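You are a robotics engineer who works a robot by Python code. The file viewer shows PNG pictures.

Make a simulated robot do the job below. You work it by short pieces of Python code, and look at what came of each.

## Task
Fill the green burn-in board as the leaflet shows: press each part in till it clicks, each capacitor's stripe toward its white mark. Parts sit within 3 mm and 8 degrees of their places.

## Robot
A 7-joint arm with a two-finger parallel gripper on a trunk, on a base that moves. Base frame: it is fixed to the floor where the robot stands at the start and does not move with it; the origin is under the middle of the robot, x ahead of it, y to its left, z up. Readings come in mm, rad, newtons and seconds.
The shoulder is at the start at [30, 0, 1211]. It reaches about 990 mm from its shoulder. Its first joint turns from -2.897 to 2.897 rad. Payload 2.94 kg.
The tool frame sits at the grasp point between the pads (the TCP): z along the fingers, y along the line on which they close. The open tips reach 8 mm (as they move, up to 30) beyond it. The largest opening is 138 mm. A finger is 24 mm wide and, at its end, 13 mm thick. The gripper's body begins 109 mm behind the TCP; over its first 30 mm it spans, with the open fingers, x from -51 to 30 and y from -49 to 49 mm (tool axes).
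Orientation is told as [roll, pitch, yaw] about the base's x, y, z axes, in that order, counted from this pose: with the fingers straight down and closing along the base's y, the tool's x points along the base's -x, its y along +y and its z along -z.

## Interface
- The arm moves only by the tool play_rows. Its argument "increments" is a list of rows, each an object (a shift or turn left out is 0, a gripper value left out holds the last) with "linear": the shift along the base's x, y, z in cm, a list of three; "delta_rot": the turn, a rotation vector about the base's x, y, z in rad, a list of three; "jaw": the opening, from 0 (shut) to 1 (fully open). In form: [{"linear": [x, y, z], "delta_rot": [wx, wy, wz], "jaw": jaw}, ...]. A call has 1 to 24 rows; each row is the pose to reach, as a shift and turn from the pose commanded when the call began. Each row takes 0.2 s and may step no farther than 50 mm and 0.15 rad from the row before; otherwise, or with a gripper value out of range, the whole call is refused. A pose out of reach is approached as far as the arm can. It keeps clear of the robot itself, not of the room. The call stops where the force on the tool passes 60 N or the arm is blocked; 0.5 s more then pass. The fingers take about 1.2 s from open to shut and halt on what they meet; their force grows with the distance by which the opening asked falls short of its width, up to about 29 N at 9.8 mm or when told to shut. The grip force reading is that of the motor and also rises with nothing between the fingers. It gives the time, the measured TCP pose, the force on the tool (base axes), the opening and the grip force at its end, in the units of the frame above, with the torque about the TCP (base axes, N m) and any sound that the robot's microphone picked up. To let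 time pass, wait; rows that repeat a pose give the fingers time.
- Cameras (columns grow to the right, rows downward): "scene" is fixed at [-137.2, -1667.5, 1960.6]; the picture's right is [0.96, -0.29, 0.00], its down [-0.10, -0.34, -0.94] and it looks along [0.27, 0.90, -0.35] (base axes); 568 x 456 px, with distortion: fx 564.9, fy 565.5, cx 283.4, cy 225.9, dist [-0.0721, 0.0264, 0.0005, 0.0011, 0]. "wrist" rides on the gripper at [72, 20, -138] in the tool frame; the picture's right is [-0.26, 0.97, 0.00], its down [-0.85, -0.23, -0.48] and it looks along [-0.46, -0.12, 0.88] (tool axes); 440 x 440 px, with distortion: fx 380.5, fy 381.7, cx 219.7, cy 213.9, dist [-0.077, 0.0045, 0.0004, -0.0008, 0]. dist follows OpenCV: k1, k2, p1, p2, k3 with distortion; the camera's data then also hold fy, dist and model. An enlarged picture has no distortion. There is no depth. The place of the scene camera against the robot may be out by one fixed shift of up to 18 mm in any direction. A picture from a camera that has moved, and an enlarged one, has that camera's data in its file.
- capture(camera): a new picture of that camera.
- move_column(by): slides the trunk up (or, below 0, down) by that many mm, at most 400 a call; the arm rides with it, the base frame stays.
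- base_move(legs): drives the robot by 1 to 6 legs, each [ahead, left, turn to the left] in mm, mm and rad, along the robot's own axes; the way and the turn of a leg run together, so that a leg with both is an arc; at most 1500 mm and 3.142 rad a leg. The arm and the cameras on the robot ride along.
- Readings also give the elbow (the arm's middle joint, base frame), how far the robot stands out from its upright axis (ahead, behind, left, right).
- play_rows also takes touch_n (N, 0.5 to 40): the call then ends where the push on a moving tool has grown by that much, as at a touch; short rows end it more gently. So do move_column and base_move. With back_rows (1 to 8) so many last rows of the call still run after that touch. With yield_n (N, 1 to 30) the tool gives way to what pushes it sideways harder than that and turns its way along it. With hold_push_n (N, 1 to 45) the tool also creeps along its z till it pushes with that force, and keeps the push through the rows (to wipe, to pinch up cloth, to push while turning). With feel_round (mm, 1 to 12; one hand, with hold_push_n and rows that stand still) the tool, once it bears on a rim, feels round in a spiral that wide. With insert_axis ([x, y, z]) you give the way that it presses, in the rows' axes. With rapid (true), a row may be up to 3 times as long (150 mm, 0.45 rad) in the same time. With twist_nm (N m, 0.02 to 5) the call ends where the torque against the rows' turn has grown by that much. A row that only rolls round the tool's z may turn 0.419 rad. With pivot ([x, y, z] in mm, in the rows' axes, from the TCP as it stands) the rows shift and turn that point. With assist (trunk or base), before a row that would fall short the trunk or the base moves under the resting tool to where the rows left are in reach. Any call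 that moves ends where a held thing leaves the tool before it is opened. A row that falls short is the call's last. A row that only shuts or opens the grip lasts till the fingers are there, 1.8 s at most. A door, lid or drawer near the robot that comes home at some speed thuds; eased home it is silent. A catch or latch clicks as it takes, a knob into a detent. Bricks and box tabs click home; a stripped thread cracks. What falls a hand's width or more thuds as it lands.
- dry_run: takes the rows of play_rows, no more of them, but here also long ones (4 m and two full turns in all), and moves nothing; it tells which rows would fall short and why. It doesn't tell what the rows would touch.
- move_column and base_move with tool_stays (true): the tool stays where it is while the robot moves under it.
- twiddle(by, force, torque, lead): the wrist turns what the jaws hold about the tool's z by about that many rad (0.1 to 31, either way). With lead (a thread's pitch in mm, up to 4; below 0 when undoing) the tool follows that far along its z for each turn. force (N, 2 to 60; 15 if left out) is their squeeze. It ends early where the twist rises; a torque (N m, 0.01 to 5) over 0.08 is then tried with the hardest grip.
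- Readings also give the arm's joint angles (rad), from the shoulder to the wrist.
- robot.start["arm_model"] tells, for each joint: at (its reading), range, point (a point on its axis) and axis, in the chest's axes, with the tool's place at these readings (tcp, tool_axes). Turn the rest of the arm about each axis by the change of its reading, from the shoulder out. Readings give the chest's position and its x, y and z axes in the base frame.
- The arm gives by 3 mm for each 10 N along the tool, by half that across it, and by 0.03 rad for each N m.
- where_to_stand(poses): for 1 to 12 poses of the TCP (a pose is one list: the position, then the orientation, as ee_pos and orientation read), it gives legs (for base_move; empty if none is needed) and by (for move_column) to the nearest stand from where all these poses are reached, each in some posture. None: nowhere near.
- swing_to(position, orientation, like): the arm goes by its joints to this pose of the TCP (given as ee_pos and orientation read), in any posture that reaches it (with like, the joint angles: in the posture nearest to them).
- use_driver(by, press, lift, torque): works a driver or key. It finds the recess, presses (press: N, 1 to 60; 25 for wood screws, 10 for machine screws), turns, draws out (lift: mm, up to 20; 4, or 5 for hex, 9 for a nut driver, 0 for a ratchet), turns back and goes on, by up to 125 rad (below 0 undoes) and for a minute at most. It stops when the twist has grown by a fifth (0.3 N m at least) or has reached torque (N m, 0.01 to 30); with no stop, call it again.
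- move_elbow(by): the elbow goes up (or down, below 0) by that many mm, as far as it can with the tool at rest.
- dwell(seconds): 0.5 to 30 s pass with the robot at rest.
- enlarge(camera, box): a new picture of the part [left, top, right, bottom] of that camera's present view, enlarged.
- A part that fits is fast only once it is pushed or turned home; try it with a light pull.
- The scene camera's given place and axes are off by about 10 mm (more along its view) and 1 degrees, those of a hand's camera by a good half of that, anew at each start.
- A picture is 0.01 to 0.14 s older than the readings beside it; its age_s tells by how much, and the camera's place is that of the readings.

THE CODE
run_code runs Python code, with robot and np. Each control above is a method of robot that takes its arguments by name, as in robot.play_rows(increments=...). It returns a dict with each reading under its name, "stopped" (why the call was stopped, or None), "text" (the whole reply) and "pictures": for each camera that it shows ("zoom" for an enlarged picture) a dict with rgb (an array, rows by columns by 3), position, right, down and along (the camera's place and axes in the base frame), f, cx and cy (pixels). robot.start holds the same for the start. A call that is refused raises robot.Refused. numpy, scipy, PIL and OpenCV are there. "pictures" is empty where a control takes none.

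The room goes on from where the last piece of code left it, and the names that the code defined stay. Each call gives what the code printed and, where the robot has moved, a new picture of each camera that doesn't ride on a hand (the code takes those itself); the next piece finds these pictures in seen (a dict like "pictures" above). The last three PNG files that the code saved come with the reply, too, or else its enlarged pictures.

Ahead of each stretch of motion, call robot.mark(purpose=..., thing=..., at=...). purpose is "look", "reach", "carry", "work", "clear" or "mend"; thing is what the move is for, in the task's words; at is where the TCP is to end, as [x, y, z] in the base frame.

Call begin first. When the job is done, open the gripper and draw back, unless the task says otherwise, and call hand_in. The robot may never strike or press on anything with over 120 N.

Request:
begin()

```text
The code runs in /workdir/runs/start0.
t: 0.0
ee_pos: [289.2, 326.0, 1310.4]
orientation: [-0.027, 0.012, -0.086]
ft_force: [0.5, 0.1, 0.3]
torque: [0.04, 0.0, 0.02]
finger_gap: 138.1
grasp_force: 0.0
joint angles: [-0.878, 0.11, 0.028, 1.511, -0.009, 1.55, 0.991]
elbow: [77.1, 57.5, 1562.3]
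trunk travel left (down, up): [-431.0, 22.0]
robot x, y, heading: [-3.6, -2.0, -0.003]
stands out: [343.0, 283.0, 421.0, 283.0]
chest position: [1.0, 0.2, 1211.1]
chest axes: [[1.0, 0.0, 0.0], [0.0, 1.0, 0.0], [0.0, 0.0, 1.0]]
at 0 s; pictures: scene
```

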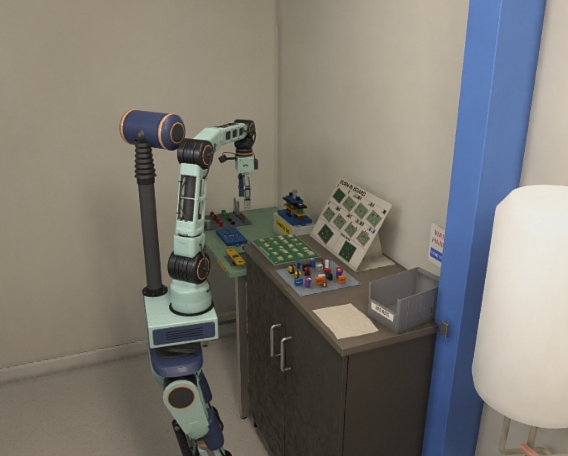

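```python
from PIL import Image
import cv2, json
def save(p,n):
    Image.fromarray(p['rgb']).save(n)
print({k:v for k,v in robot.start.items() if k not in('pictures',)})
r=robot.enlarge(camera='scene',box=[300,170,400,275]); save(r['pictures']['zoom'],'a.png'); print(r['text'])
r=robot.enlarge(camera='scene',box=[245,215,365,305]); save(r['pictures']['zoom'],'b.png')
r=robot.capture(camera='wrist'); save(r['pictures']['wrist'],'c.png');print(r['text']);print({k:v for k,v in r['pictures']['wrist'].items() if k!='rgb'})
```

```text
{'stopped': None, 'text': 't: 0.0\nee_pos: [289.2, 326.0, 1310.4]\norientation: [-0.027, 0.012, -0.086]\nft_force: [0.5, 0.1, 0.3]\ntorque: [0.04, 0.0, 0.02]\nfinger_gap: 138.1\ngrasp_force: 0.0\njoint angles: [-0.878, 0.11, 0.028, 1.511, -0.009, 1.55, 0.991]\nelbow: [77.1, 57.5, 1562.3]\ntrunk travel left (down, up): [-431.0, 22.0]\nrobot x, y, heading: [-3.6, -2.0, -0.003]\nstands out: [343.0, 283.0, 421.0, 283.0]\nchest position: [1.0, 0.2, 1211.1]\nchest axes: [[1.0, 0.0, 0.0], [0.0, 1.0, 0.0], [0.0, 0.0, 1.0]]', 't': 0.0, 'ee_pos': [289.2, 326.0, 1310.4], 'orientation': [-0.027, 0.012, -0.086], 'ft_force': [0.5, 0.1, 0.3], 'torque': [0.04, 0.0, 0.02], 'finger_gap': 138.1, 'grasp_force': 0.0, 'joint angles': [-0.878, 0.11, 0.028, 1.511, -0.009, 1.55, 0.991], 'elbow': [77.1, 57.5, 1562.3], 'trunk travel left (down, up)': [-431.0, 22.0], 'robot x, y, heading': [-3.6, -2.0, -0.003], 'stands out': [343.0, 283.0, 421.0, 283.0], 'chest position': [1.0, 0.2, 1211.1], 'chest axes': [[1.0, 0.0, 0.0], [0.0, 1.0, 0.0], [0.0, 0.0, 1.0]], 'arm_model': {'at': [-0.87877, 0.10943, 0.02775, 1.51111, -0.00873, 1.5502, 0.99047], 'range': [[-2.86234, 2.86234], [-1.46608, 2.05949], [-2.56563, 2.56563], [0.03491, 2.56563], [-2.86234, 2.86234], [-2.00713, 2.00713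], [-3.00197, 3.00197]], 'point': [[30.0, 0.0, -140.0], [30.0, 0.0, 0.0], [37.5, 9.1, 107.4], [76.1, 57.1, 354.1], [146.2, 146.4, 382.7], [292.7, 333.6, 370.9], [291.8, 331.7, 300.9]], 'axis': [[0.0, 0.0, -1.0], [-0.7699, 0.6381, 0.0], [0.0697, 0.0841, 0.994], [-0.7872, 0.6166, 0.003], [0.6158, 0.7864, -0.0497], [-0.7875, 0.6163, -0.0058], [-0.0134, -0.0265, -0.9996]], 'slides': [False, False, False, False, False, False, False], 'tcp': [289.0, 326.4, 99.0], 'tool_axes': [[-0.9964, 0.0839, 0.0112], [0.0836, 0.9961, -0.0275], [-0.0134, -0.0265, -0.9996]]}}
4.31 times; it has an f, cx and cy of its own
taken
{'position': array([ 219.2,  356.6, 1446.9]), 'right': array([ 0.3423,  0.9391, -0.0306]), 'down': array([ 0.8319, -0.2878,  0.4745]), 'along': array([ 0.4368, -0.1879, -0.8797]), 'f': 380.5, 'cx': 219.7, 'cy': 213.9, 'fy': 381.7, 'dist': array([-0.077 ,  0.0045,  0.0004, -0.0008,  0.    ]), 'model': 'radial', 'age_s': 0.045}
at 0 s; pictures: a.png, b.png, c.png
```

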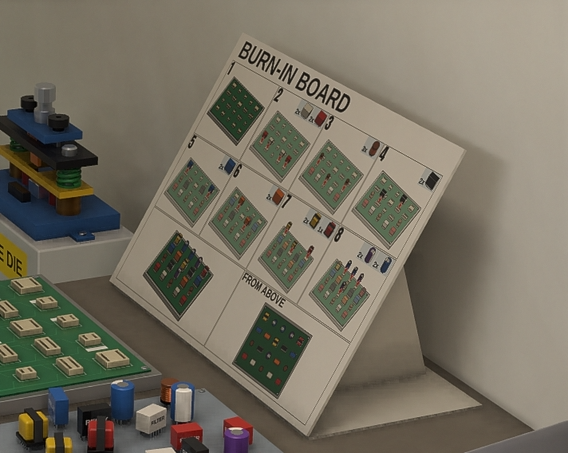

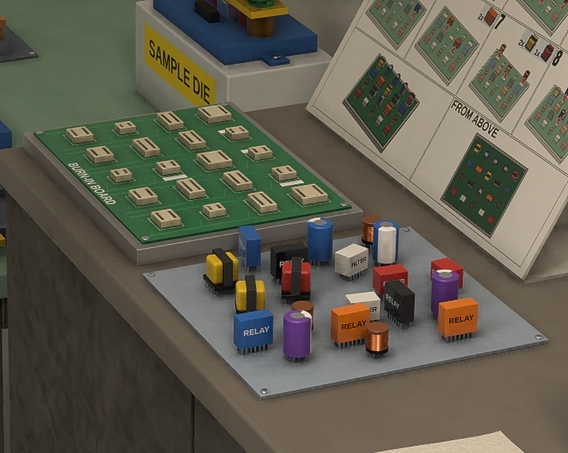

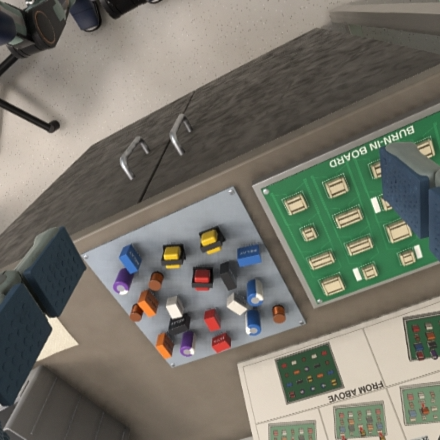

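```python
def Z(cam,box,n=None):
    r=robot.enlarge(camera=cam,box=list(box)); p=r['pictures']['zoom']
    if n: save(p,n)
    return p
def big(p,n,s=2):
    a=p['rgb'] if isinstance(p,dict) else p
    Image.fromarray(a).resize((int(a.shape[1]*s),int(a.shape[0]*s)),Image.LANCZOS).save(n)
W0=robot.capture(camera='wrist')['pictures']['wrist']
p1=Z('scene',[308,175,388,239]); big(p1,'a.png')
p2=Z('scene',[308,210,388,274]); big(p2,'b.png')
p3=Z('wrist',[100,200,300,400]); big(p3,'c.png')
print({k:v for k,v in p3.items() if k!='rgb'},p3['rgb'].shape)
```

```text
{'position': array([ 219.2,  356.6, 1446.9]), 'right': array([ 0.3423,  0.9391, -0.0306]), 'down': array([ 0.8319, -0.2878,  0.4745]), 'along': array([ 0.4368, -0.1879, -0.8797]), 'f': 816.7, 'cx': 263.3, 'cy': 30.7, 'age_s': 0.045} (440, 440, 3)
at 0 s; pictures: a.png, b.png, c.png
```

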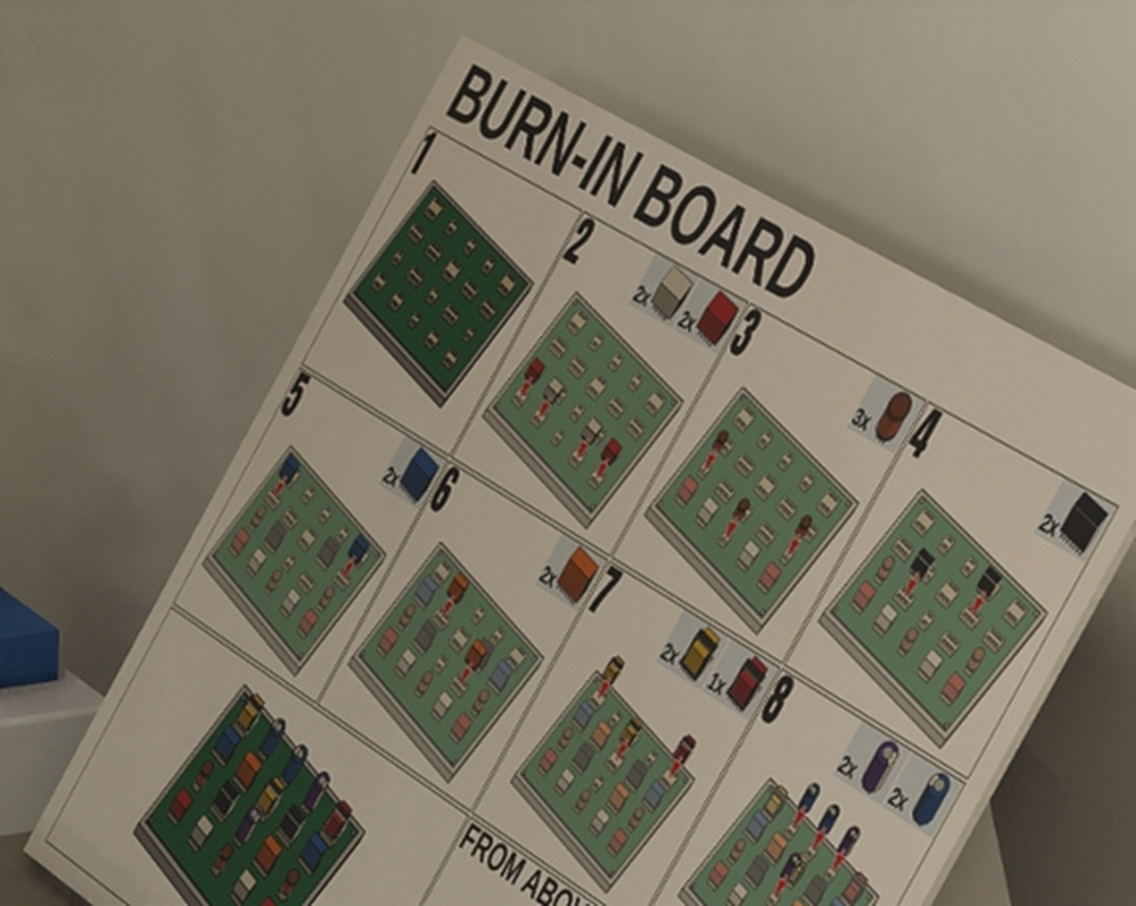

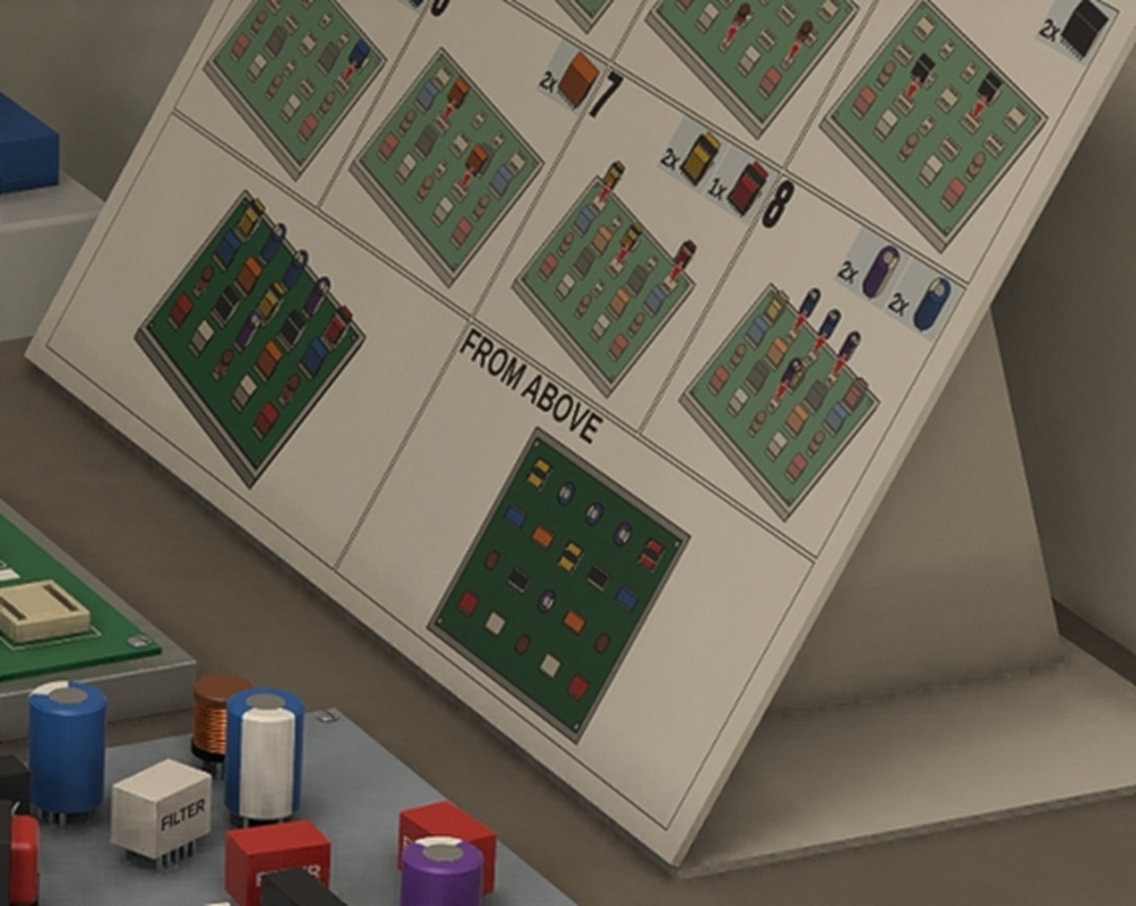

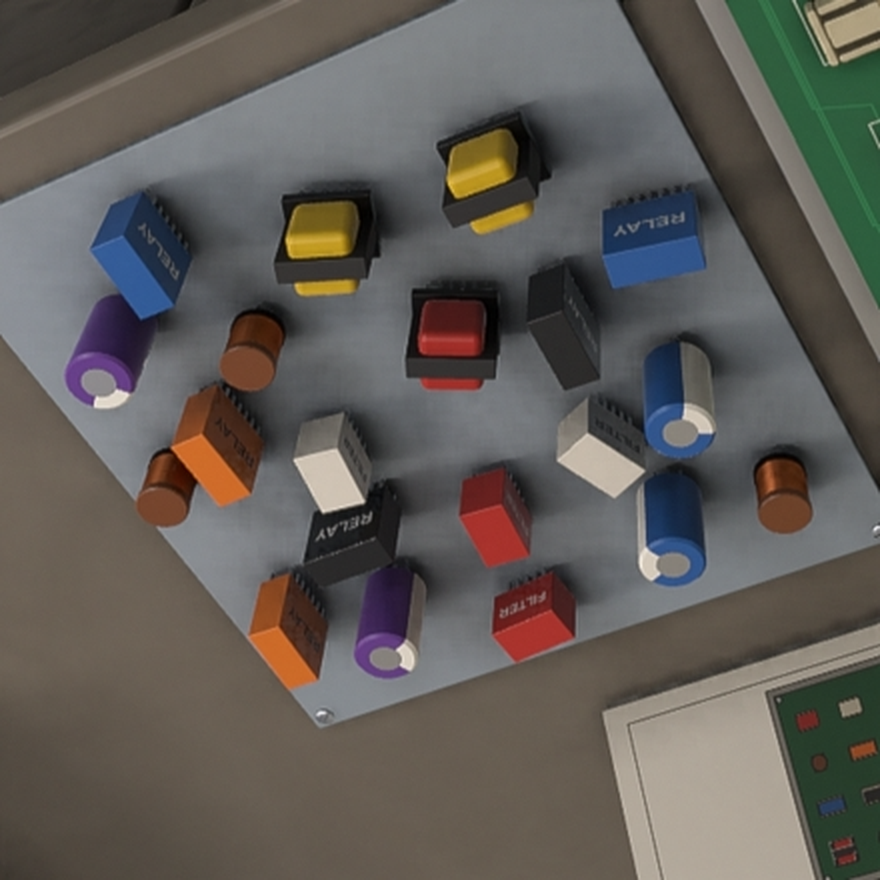

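```python
p1=Z('wrist',[272,335,346,409]); big(p1['rgb'][::-1,::-1],'a.png')
p2=Z('wrist',[250,110,440,300]); big(p2,'b.png')
p3=Z('scene',[245,222,325,286]); big(p3,'c.png')
```

```text
at 0 s; pictures: a.png, b.png, c.png
```

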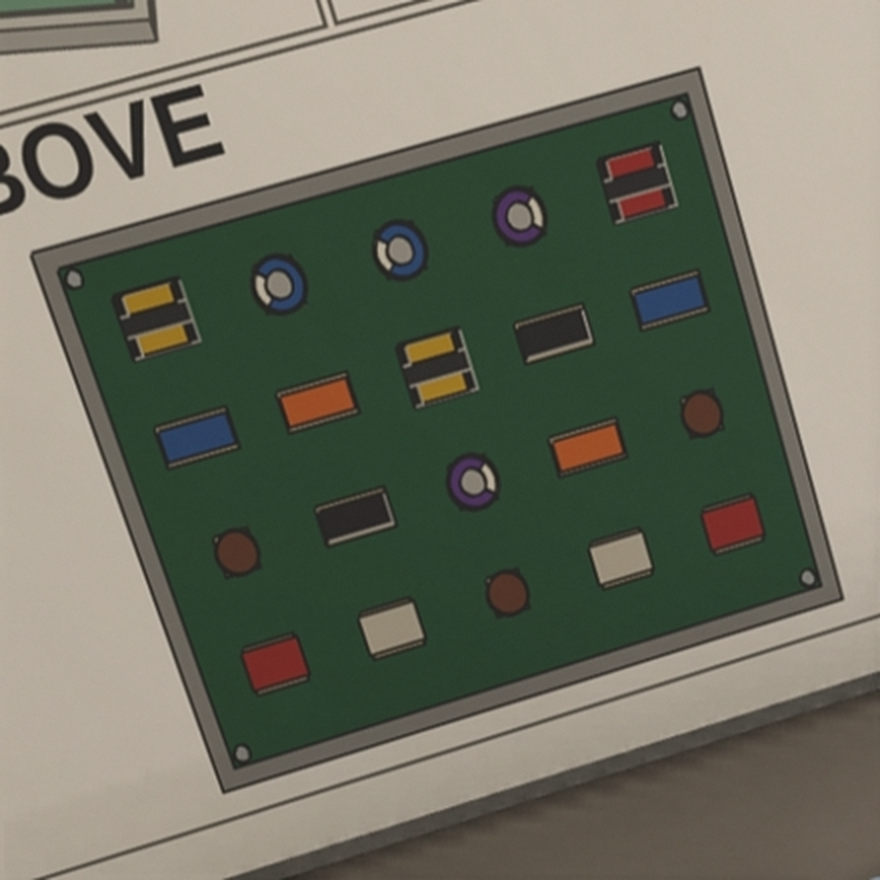

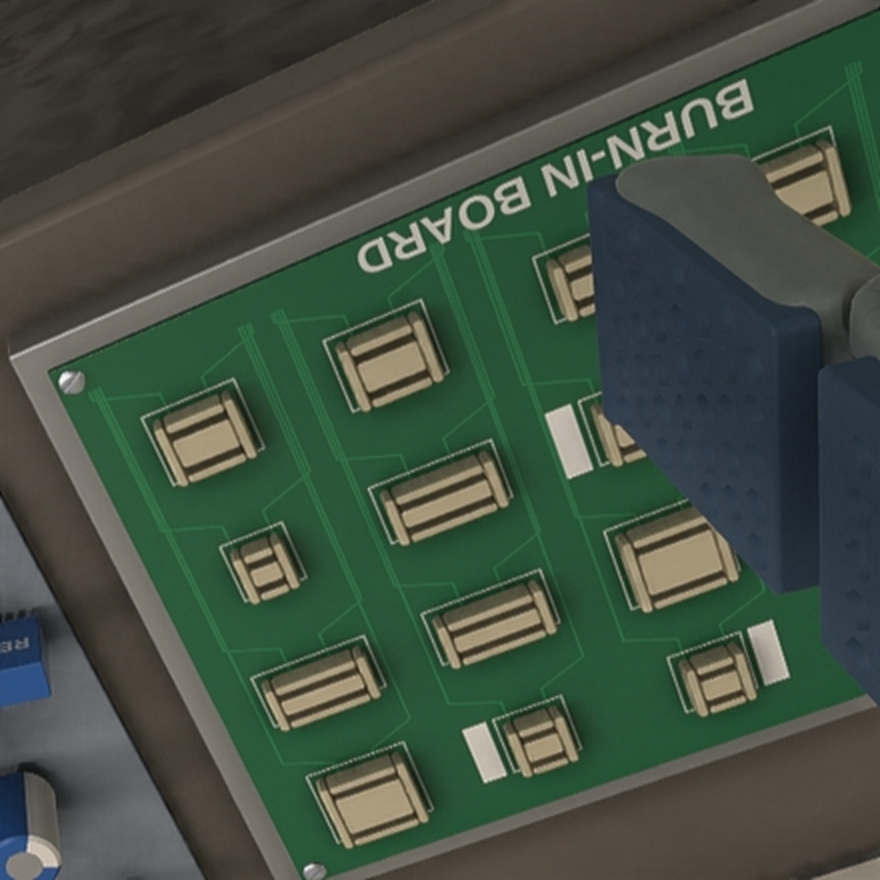

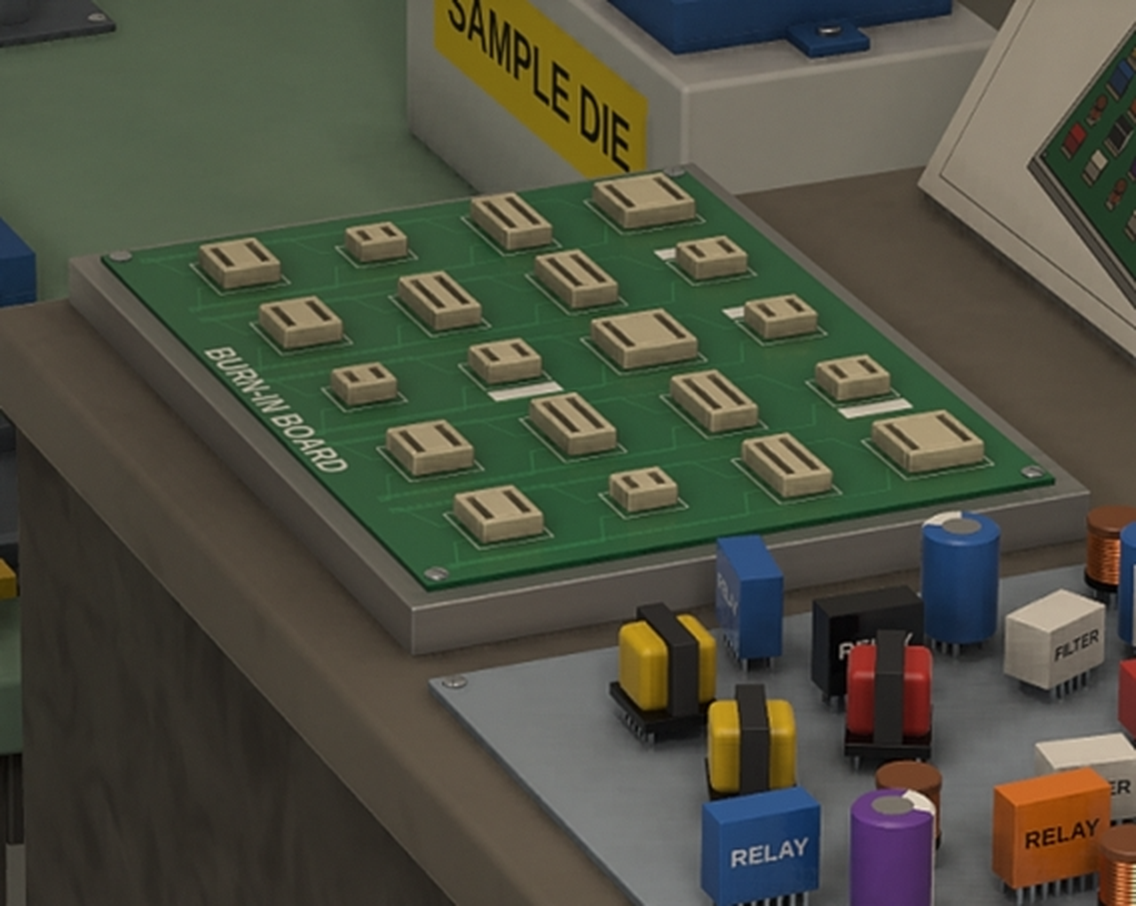

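```python
import time
from scipy.spatial.transform import Rotation as Rot
from scipy.optimize import least_squares
R0=np.diag([-1.,1,-1])
def Rtool(o): return Rot.from_euler('xyz',o).as_matrix()@R0
def camR(p): return np.array([p['right'],p['down'],p['along']]).T
def mosaic(cam,box,S=4):
    W,H=(440,440) if cam=='wrist' else (568,456)
    f0,cx0,cy0=(380.5,219.7,213.9) if cam=='wrist' else (564.9,283.4,225.9)
    tw,th=W/S,H/S
    nx=int(np.ceil((box[2]-box[0]-tw)/(tw*0.92)-1e-6))+1; ny=int(np.ceil((box[3]-box[1]-th)/(th*0.92)-1e-6))+1
    xs=np.linspace(box[0],max(box[0],box[2]-tw),max(nx,1)); ys=np.linspace(box[1],max(box[1],box[3]-th),max(ny,1))
    F=f0*S; CX=(cx0-box[0])*S; CY=(cy0-box[1])*S
    ow,oh=int((box[2]-box[0])*S),int((box[3]-box[1])*S)
    acc=np.zeros((oh,ow,3),np.float32); wt=np.zeros((oh,ow),np.float32)
    for y in ys:
        for x in xs:
            p=Z(cam,[int(round(x)),int(round(y)),int(round(x+tw)),int(round(y+th))])
            s=F/p['f']; M=np.array([[s,0,CX-s*p['cx']],[0,s,CY-s*p['cy']]])
            h,w=p['rgb'].shape[:2]
            m=np.minimum.outer(np.minimum(np.arange(h),np.arange(h)[::-1]),np.minimum(np.arange(w),np.arange(w)[::-1])).clip(0,12).astype(np.float32)
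            mm=cv2.warpAffine(m,M,(ow,oh))
            acc+=cv2.warpAffine(p['rgb'].astype(np.float32),M,(ow,oh),flags=cv2.INTER_CUBIC,borderMode=cv2.BORDER_REPLICATE)*mm[...,None]; wt+=mm
    out=dict(p); out.update(rgb=(acc/np.maximum(wt,1e-6)[...,None]).clip(0,255).astype(np.uint8),f=F,cx=CX,cy=CY)
    return out
t=time.time()
MW0=mosaic('wrist',[0,100,440,440],4); print(time.time()-t, MW0['rgb'].shape)
MS0=mosaic('scene',[240,225,370,305],6); print(time.time()-t, MS0['rgb'].shape)
save(MW0,'a.png'); big(MS0,'b.png')
Rt=Rtool(robot.start['orientation']); print(Rt); print(Rt.T@camR(W0), Rt.T@(W0['position']-np.array(robot.start['ee_pos'])))
print({k:v for k,v in MS0.items() if k!='rgb'})
```

```text
11.366398811340332 (1360, 1760, 3)
14.216427087783813 (480, 780, 3)
[[-0.99623255  0.08553997 -0.01426986]
 [ 0.08588785  0.99596897 -0.02586662]
 [ 0.01199971 -0.02699478 -0.99956355]]
[[-0.26072032 -0.84779051 -0.46184885]
 [ 0.96542083 -0.22828819 -0.12603141]
 [ 0.00141073 -0.47871959  0.87794332]] [  74.00240695   20.80406593 -136.23305254]
{'position': array([ -137.2, -1667.5,  1960.6]), 'right': array([ 0.9575, -0.2884,  0.    ]), 'down': array([-0.1013, -0.3363, -0.9363]), 'along': array([ 0.27  ,  0.8965, -0.3512]), 'f': 3389.3999999999996, 'cx': 260.39999999999986, 'cy': 5.400000000000034, 'age_s': 0.118}
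at 0 s; pictures: a.png, b.png
```

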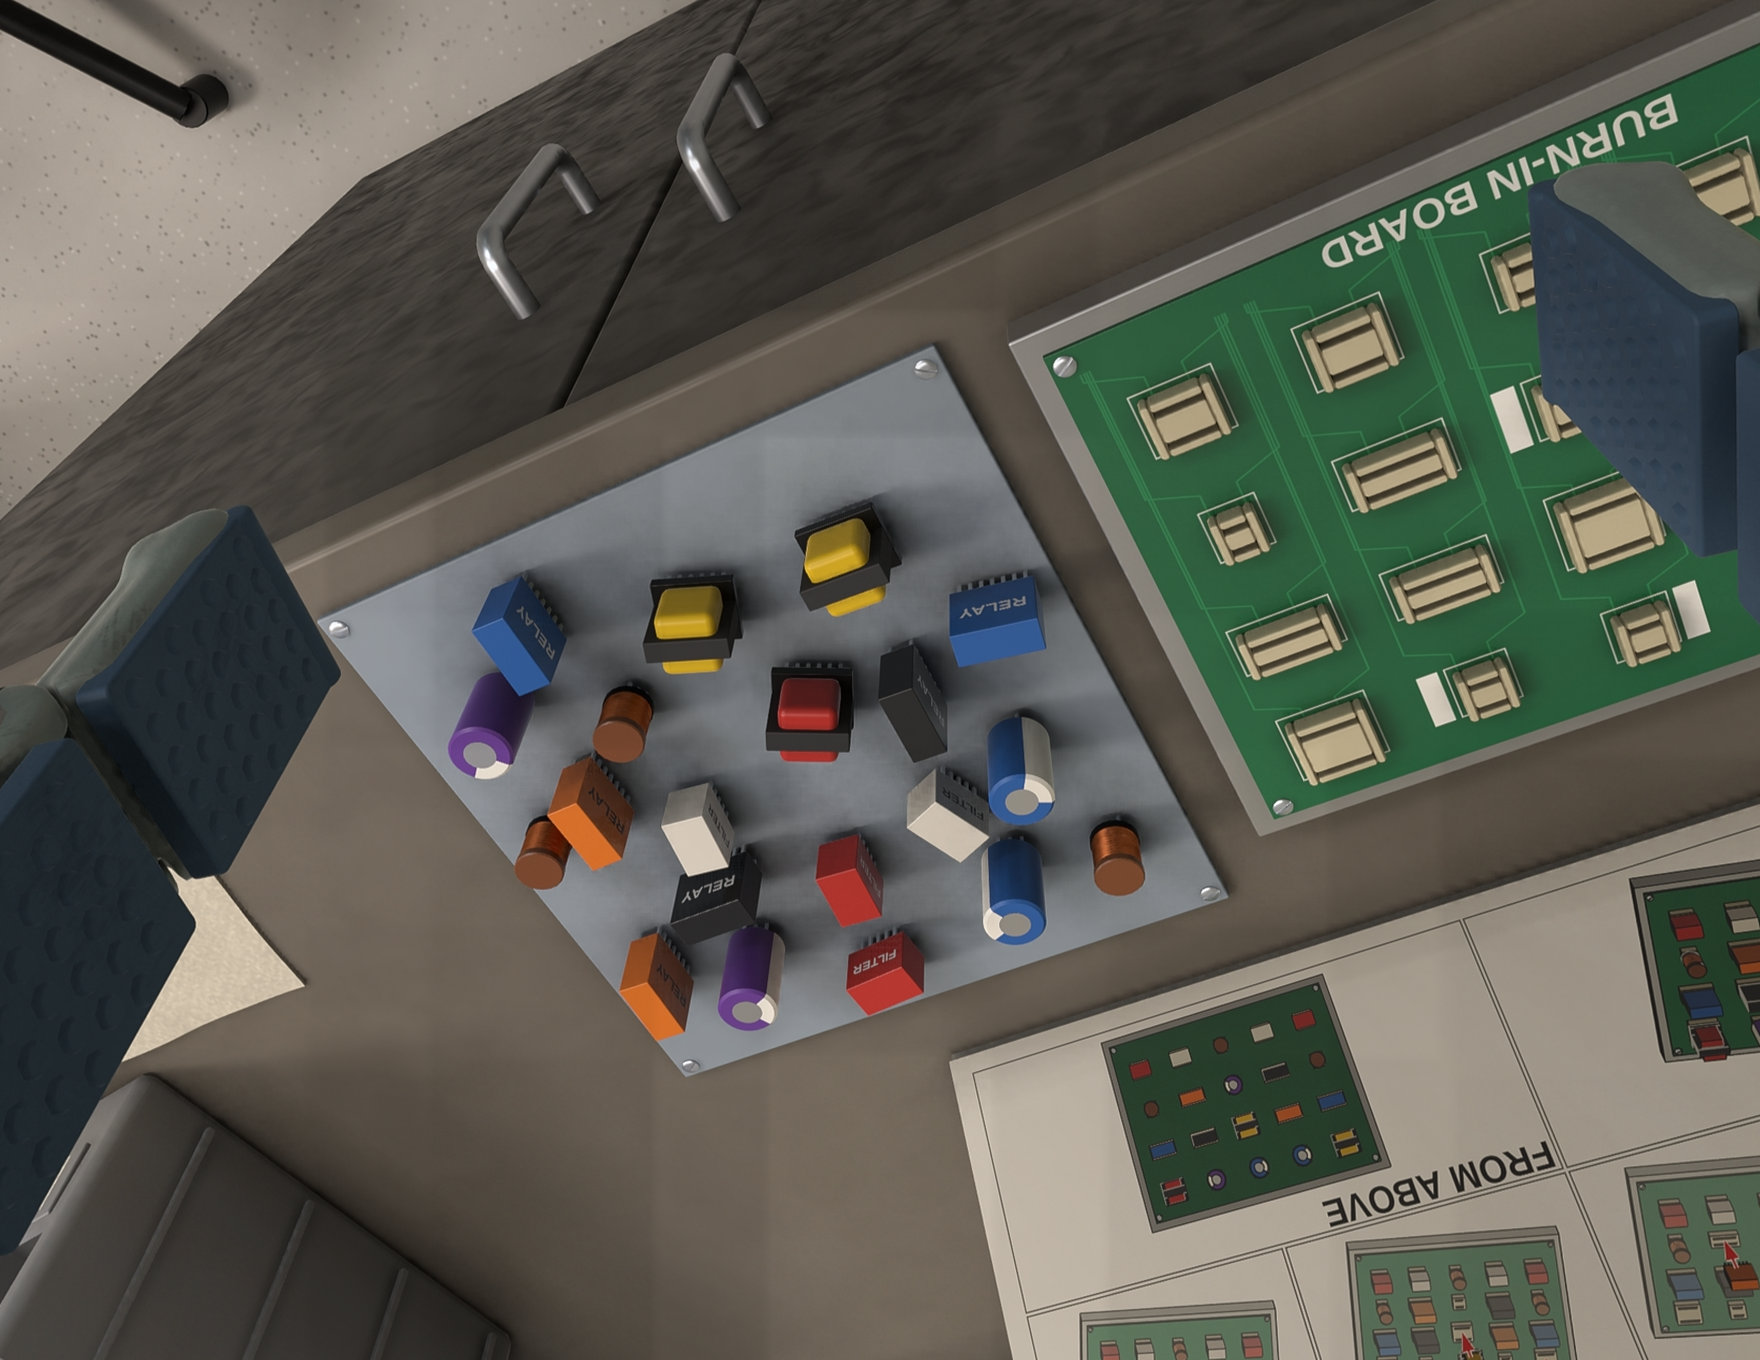

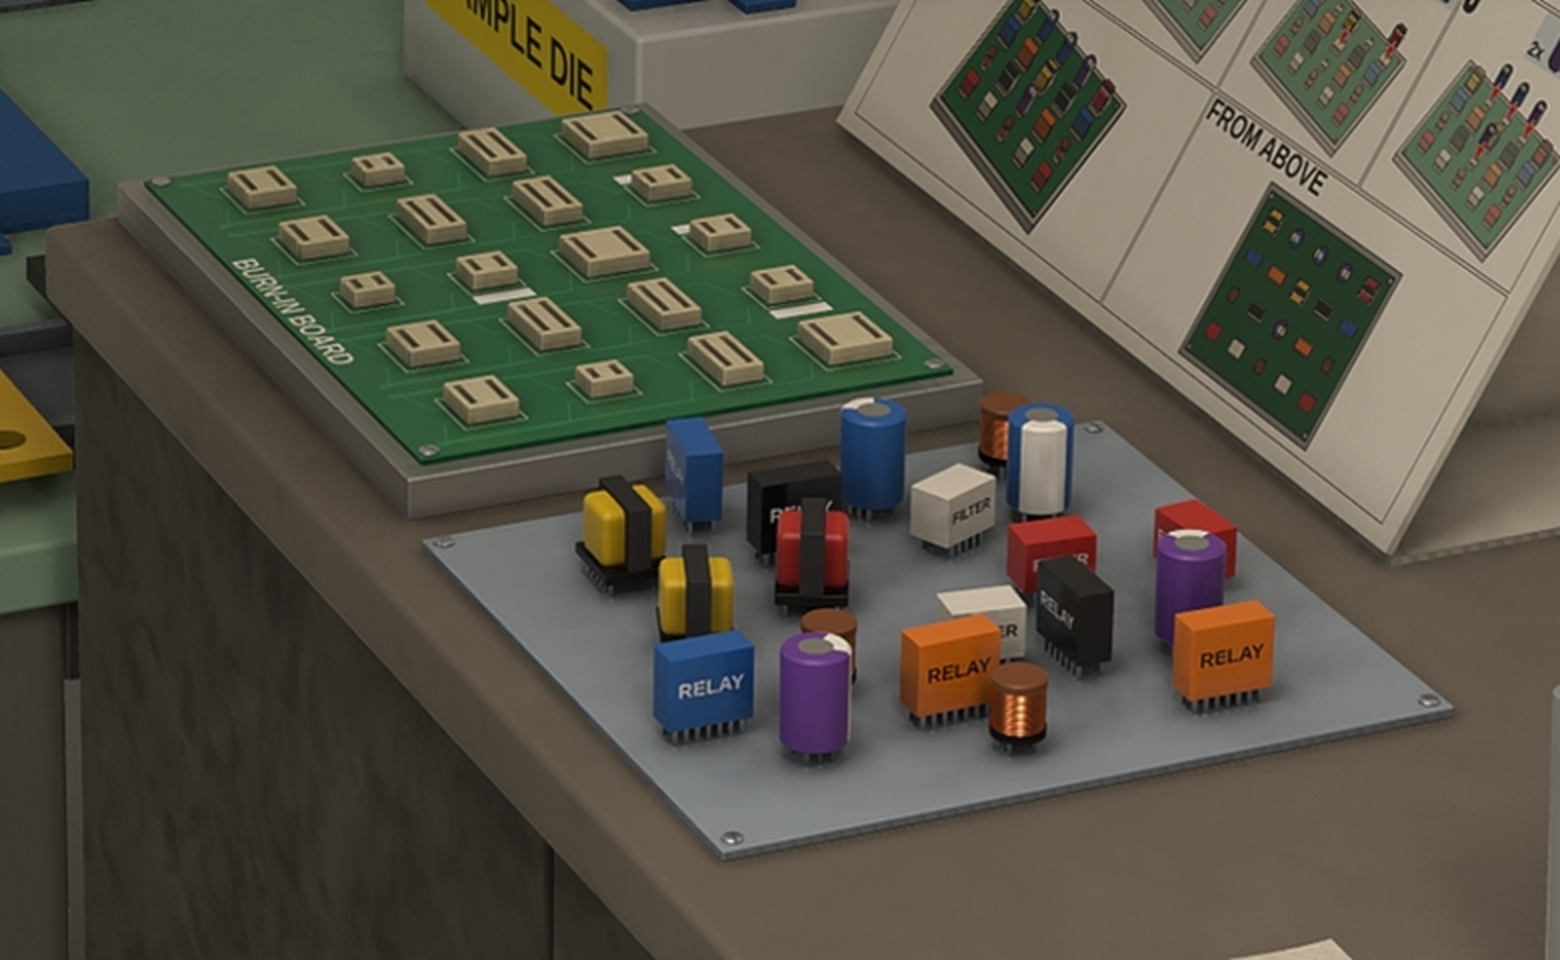

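```python
def ray(p,uv):
    d=camR(p)@np.array([(uv[0]-p['cx'])/p['f'],(uv[1]-p['cy'])/p['f'],1.]); return np.array(p['position'],float),d/np.linalg.norm(d)
def proj(p,X):
    c=(np.asarray(X,float)-p['position'])@camR(p); return np.stack([c[...,0]/c[...,2]*p['f']+p['cx'],c[...,1]/c[...,2]*p['f']+p['cy']],-1)
def onz(p,uv,z):
    o,d=ray(p,uv); return o+d*(z-o[2])/d[2]
def tri(*rs):
    A=sum(np.eye(3)-np.outer(d,d) for o,d in rs); b=sum((np.eye(3)-np.outer(d,d))@o for o,d in rs); X=np.linalg.solve(A,b)
    return X,[np.linalg.norm(np.cross(X-o,d)) for o,d in rs]
np.set_printoptions(precision=2,suppress=True,linewidth=160)
C={'m_fl':((925,369),(444,542)),'m_fr':((338,629),(731,838)),'m_br':((690,1066),(1429,700)),'m_bl':((1209,893),(1092,428)),
'b_fr':((1064,366),(429,450)),'b_br':((1283,807),(933,364)),'s04':((1185,420),(481,392)),'s34':((1337,745),(845,328)),'s32':((1647,636),(721,225)),'s03':((1351,351),(423,335)),
'pc1':((480,755),(815,646)),'pc2':((747,1012),(1191,542)),'bc1':((1021,802),(873,409)),'bc2':((1014,924),(1041,414)),'ch1':((618,740),(829,621)),'ch2':((540,869),(1020,676)),'ch3':((1119,875),(1006,403)),
'leaf':((950,1062),(1389,553))}
for k,(a,b) in C.items():
    X,e=tri(ray(MW0,a),ray(MS0,(np.array(b)+.5)/2-.5)); print(k,X,np.round(e,1))
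```

```text
m_fl [ 419.02  286.74 1008.51] [6.1 6.1]
m_fr [ 444.11   57.75 1010.11] [4.6 4.6]
m_br [ 687.83   87.27 1008.3 ] [2. 2.]
m_bl [ 663.74  317.26 1006.04] [2.5 2.5]
b_fr [ 426.25  329.66 1022.11] [6.2 6.2]
b_br [ 618.22  354.   1020.03] [3.1 3.1]
s04 [ 453.75  360.02 1026.82] [6. 6.]
s34 [ 593.18  378.02 1025.81] [4.5 4.5]
s32 [ 582.89  484.84 1023.5 ] [4.8 4.8]
s03 [ 447.94  412.88 1026.69] [6.4 6.4]
pc1 [ 486.57  103.02 1046.91] [4.1 4.1]
pc2 [ 628.04  142.43 1045.97] [2.5 2.5]
bc1 [ 565.45  270.24 1045.03] [3.7 3.7]
bc2 [ 618.17  250.83 1045.02] [3.1 3.1]
ch1 [ 505.16  143.61 1033.78] [4.5 4.5]
ch2 [ 549.95   91.11 1033.36] [3.7 3.7]
ch3 [ 620.87  290.78 1031.42] [3.5 3.5]
leaf [ 720.04  192.03 1007.67] [2.1 2.1]
at 0 s; pictures: none, as the robot has not moved
```

```python
p=Z('scene',[100,180,400,456]); big(p,'a.png')
p=Z('wrist',[0,0,440,440]); big(p,'b.png')
S0=Z('scene',[0,0,568,456])
print('leg foot',onz(S0,(243,417),0), 'wheel',onz(p,(45,122),20))
poses=[[567,590,1075,0,0,0.12],[567,590,1150,0,0,1.69],[428,572,1070,0,0,1.69],[450,90,1045,0,0,0],[630,100,1045,0,0,0],[630,100,1140,0,0,1.5]]
print(robot.where_to_stand(poses=poses)['text'])
print([m for m in dir(robot) if not m.startswith('_')])
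```

```text
leg foot [330.9 634.1   0. ] wheel [ 304.04 -467.57   20.  ]
legs: [[75.0, 300.0, 0.0]]
by: 0.0
['Refused', 'start']
at 0 s; pictures: scene, a.png, b.png
```

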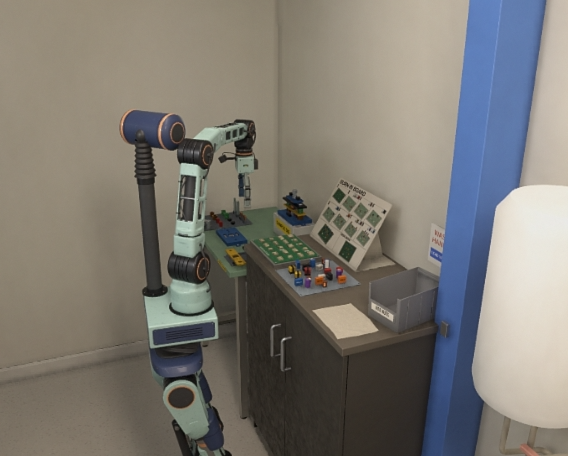

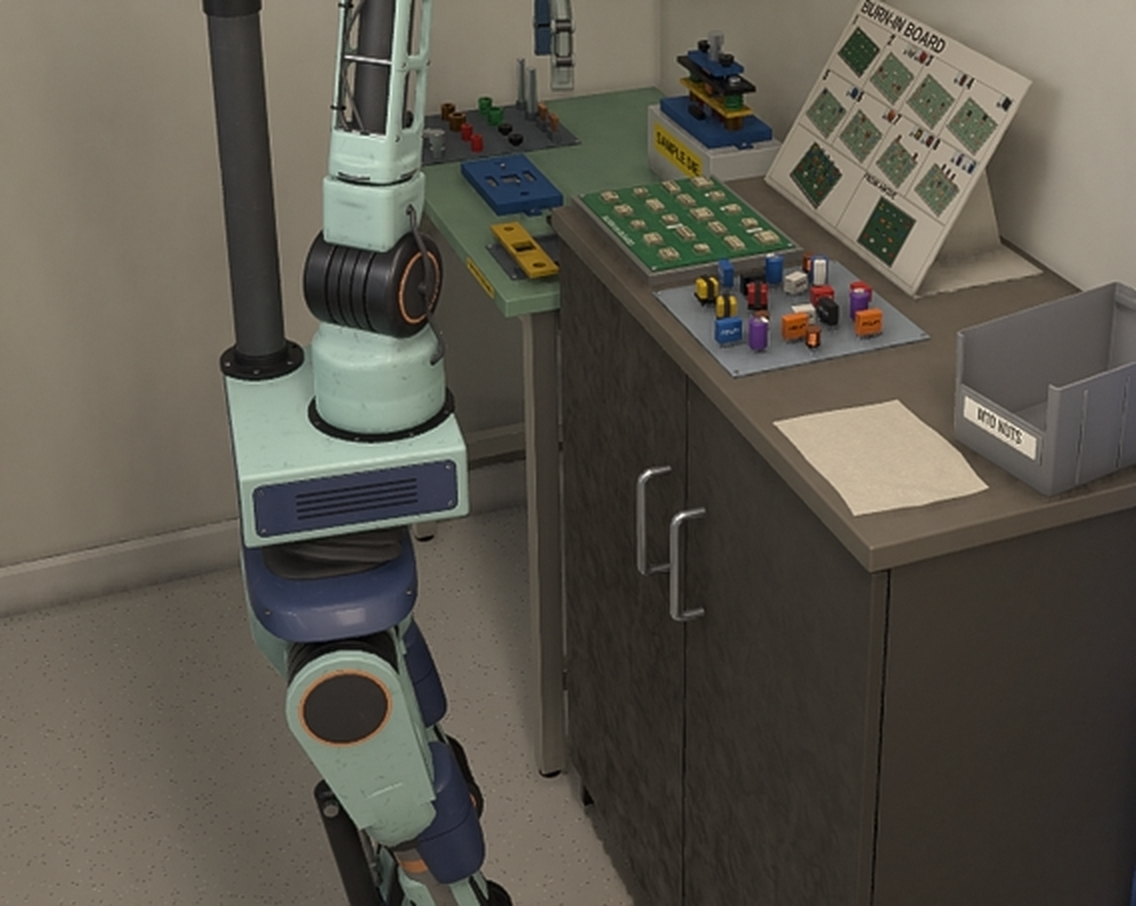

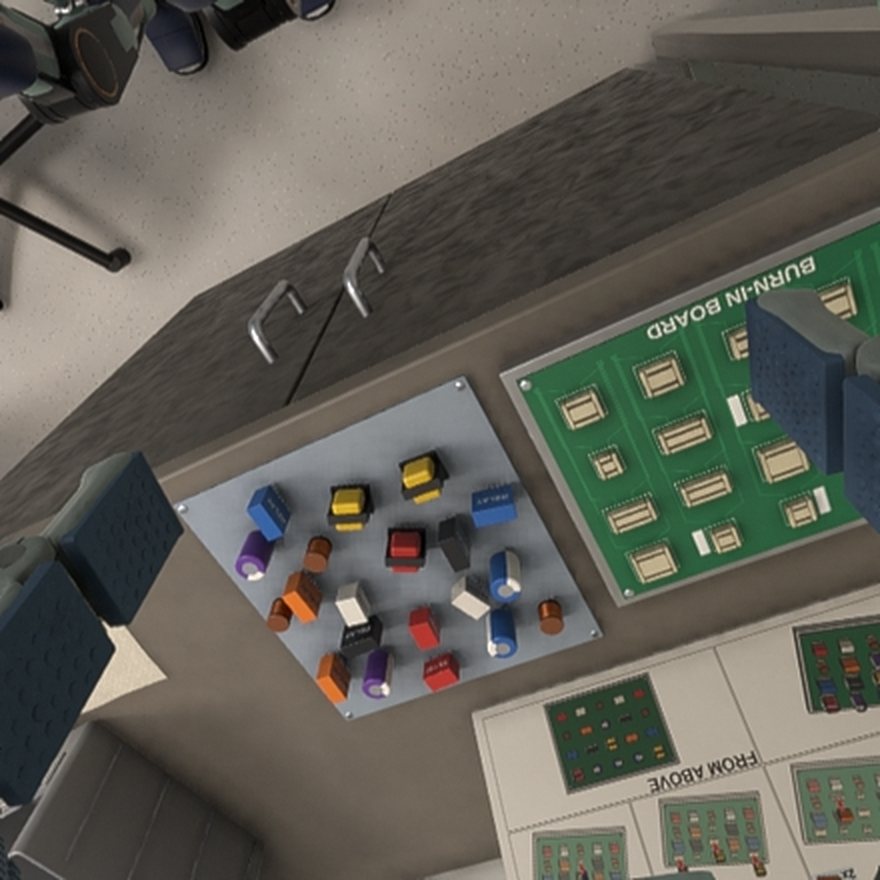

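```python
V={}
V[0]=mosaic('wrist',[70,110,440,380],6); V[0]['st']={k:v for k,v in robot.start.items() if k not in('pictures','text')}
robot.mark(purpose='reach',thing='burn-in board and its parts',at=[314,616,1310])
r=robot.base_move(legs=[[25,290,0]]); print(r['text']); ST=r
r2=robot.capture(camera='wrist'); big(r2['pictures']['wrist'],'a.png')
```

```text
t: 3.4
ee_pos: [314.5, 614.8, 1308.7]
orientation: [-0.028, 0.009, -0.086]
ft_force: [-0.4, 0.5, 0.6]
torque: [-0.02, -0.03, -0.01]
finger_gap: 138.1
grasp_force: 0.1
joint angles: [-0.878, 0.11, 0.028, 1.511, -0.009, 1.55, 0.991]
elbow: [99.8, 346.0, 1566.7]
trunk travel left (down, up): [-431.0, 22.0]
robot x, y, heading: [26.8, 287.6, -0.007]
stands out: [343.0, 283.0, 422.0, 283.0]
chest position: [25.5, 289.2, 1211.3]
chest axes: [[1.0, -0.0033, -0.0001], [0.0033, 1.0, -0.0001], [0.0001, 0.0001, 1.0]]
at 3 s; pictures: scene, a.png
```

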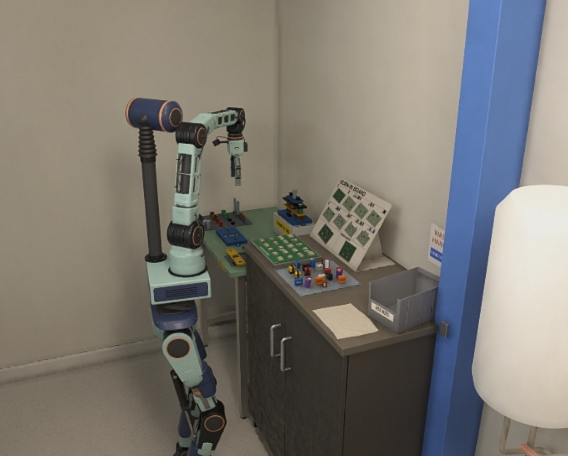

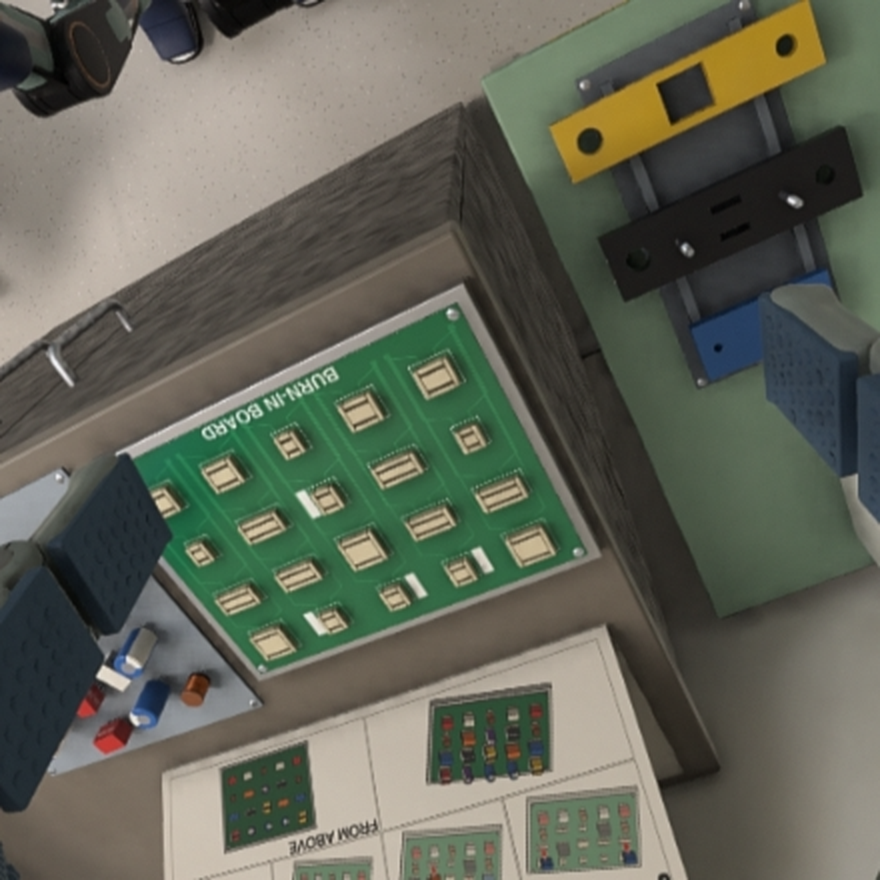

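```python
def st(r): return {k:v for k,v in r.items() if k not in('pictures','text')}
V[1]=mosaic('wrist',[15,130,310,395],6); V[1]['st']=st(ST); save(V[1],'a.png')
p=Z('wrist',[208,330,282,404]); big(p['rgb'][::-1,::-1],'b.png')
Rt=Rtool(ST['orientation']); print(np.round(Rt.T@camR(V[1]),4).tolist(), Rt.T@(V[1]['position']-np.array(ST['ee_pos'])))
print({k:np.array(v).tolist() for k,v in V[1].items() if k not in('rgb','st')})
```

```text
[[-0.2636, -0.8499, -0.4564], [0.9647, -0.2322, -0.1248], [0.0001, -0.4732, 0.881]] [  72.39   20.43 -137.78]
{'position': [245.7, 645.1, 1446.5], 'right': [0.3452, 0.9381, -0.0295], 'down': [0.8322, -0.2914, 0.4718], 'along': [0.434, -0.1874, -0.8812], 'f': 2283.0, 'cx': 1228.1999999999998, 'cy': 503.40000000000003, 'age_s': 0.021}
at 3 s; pictures: a.png, b.png
```

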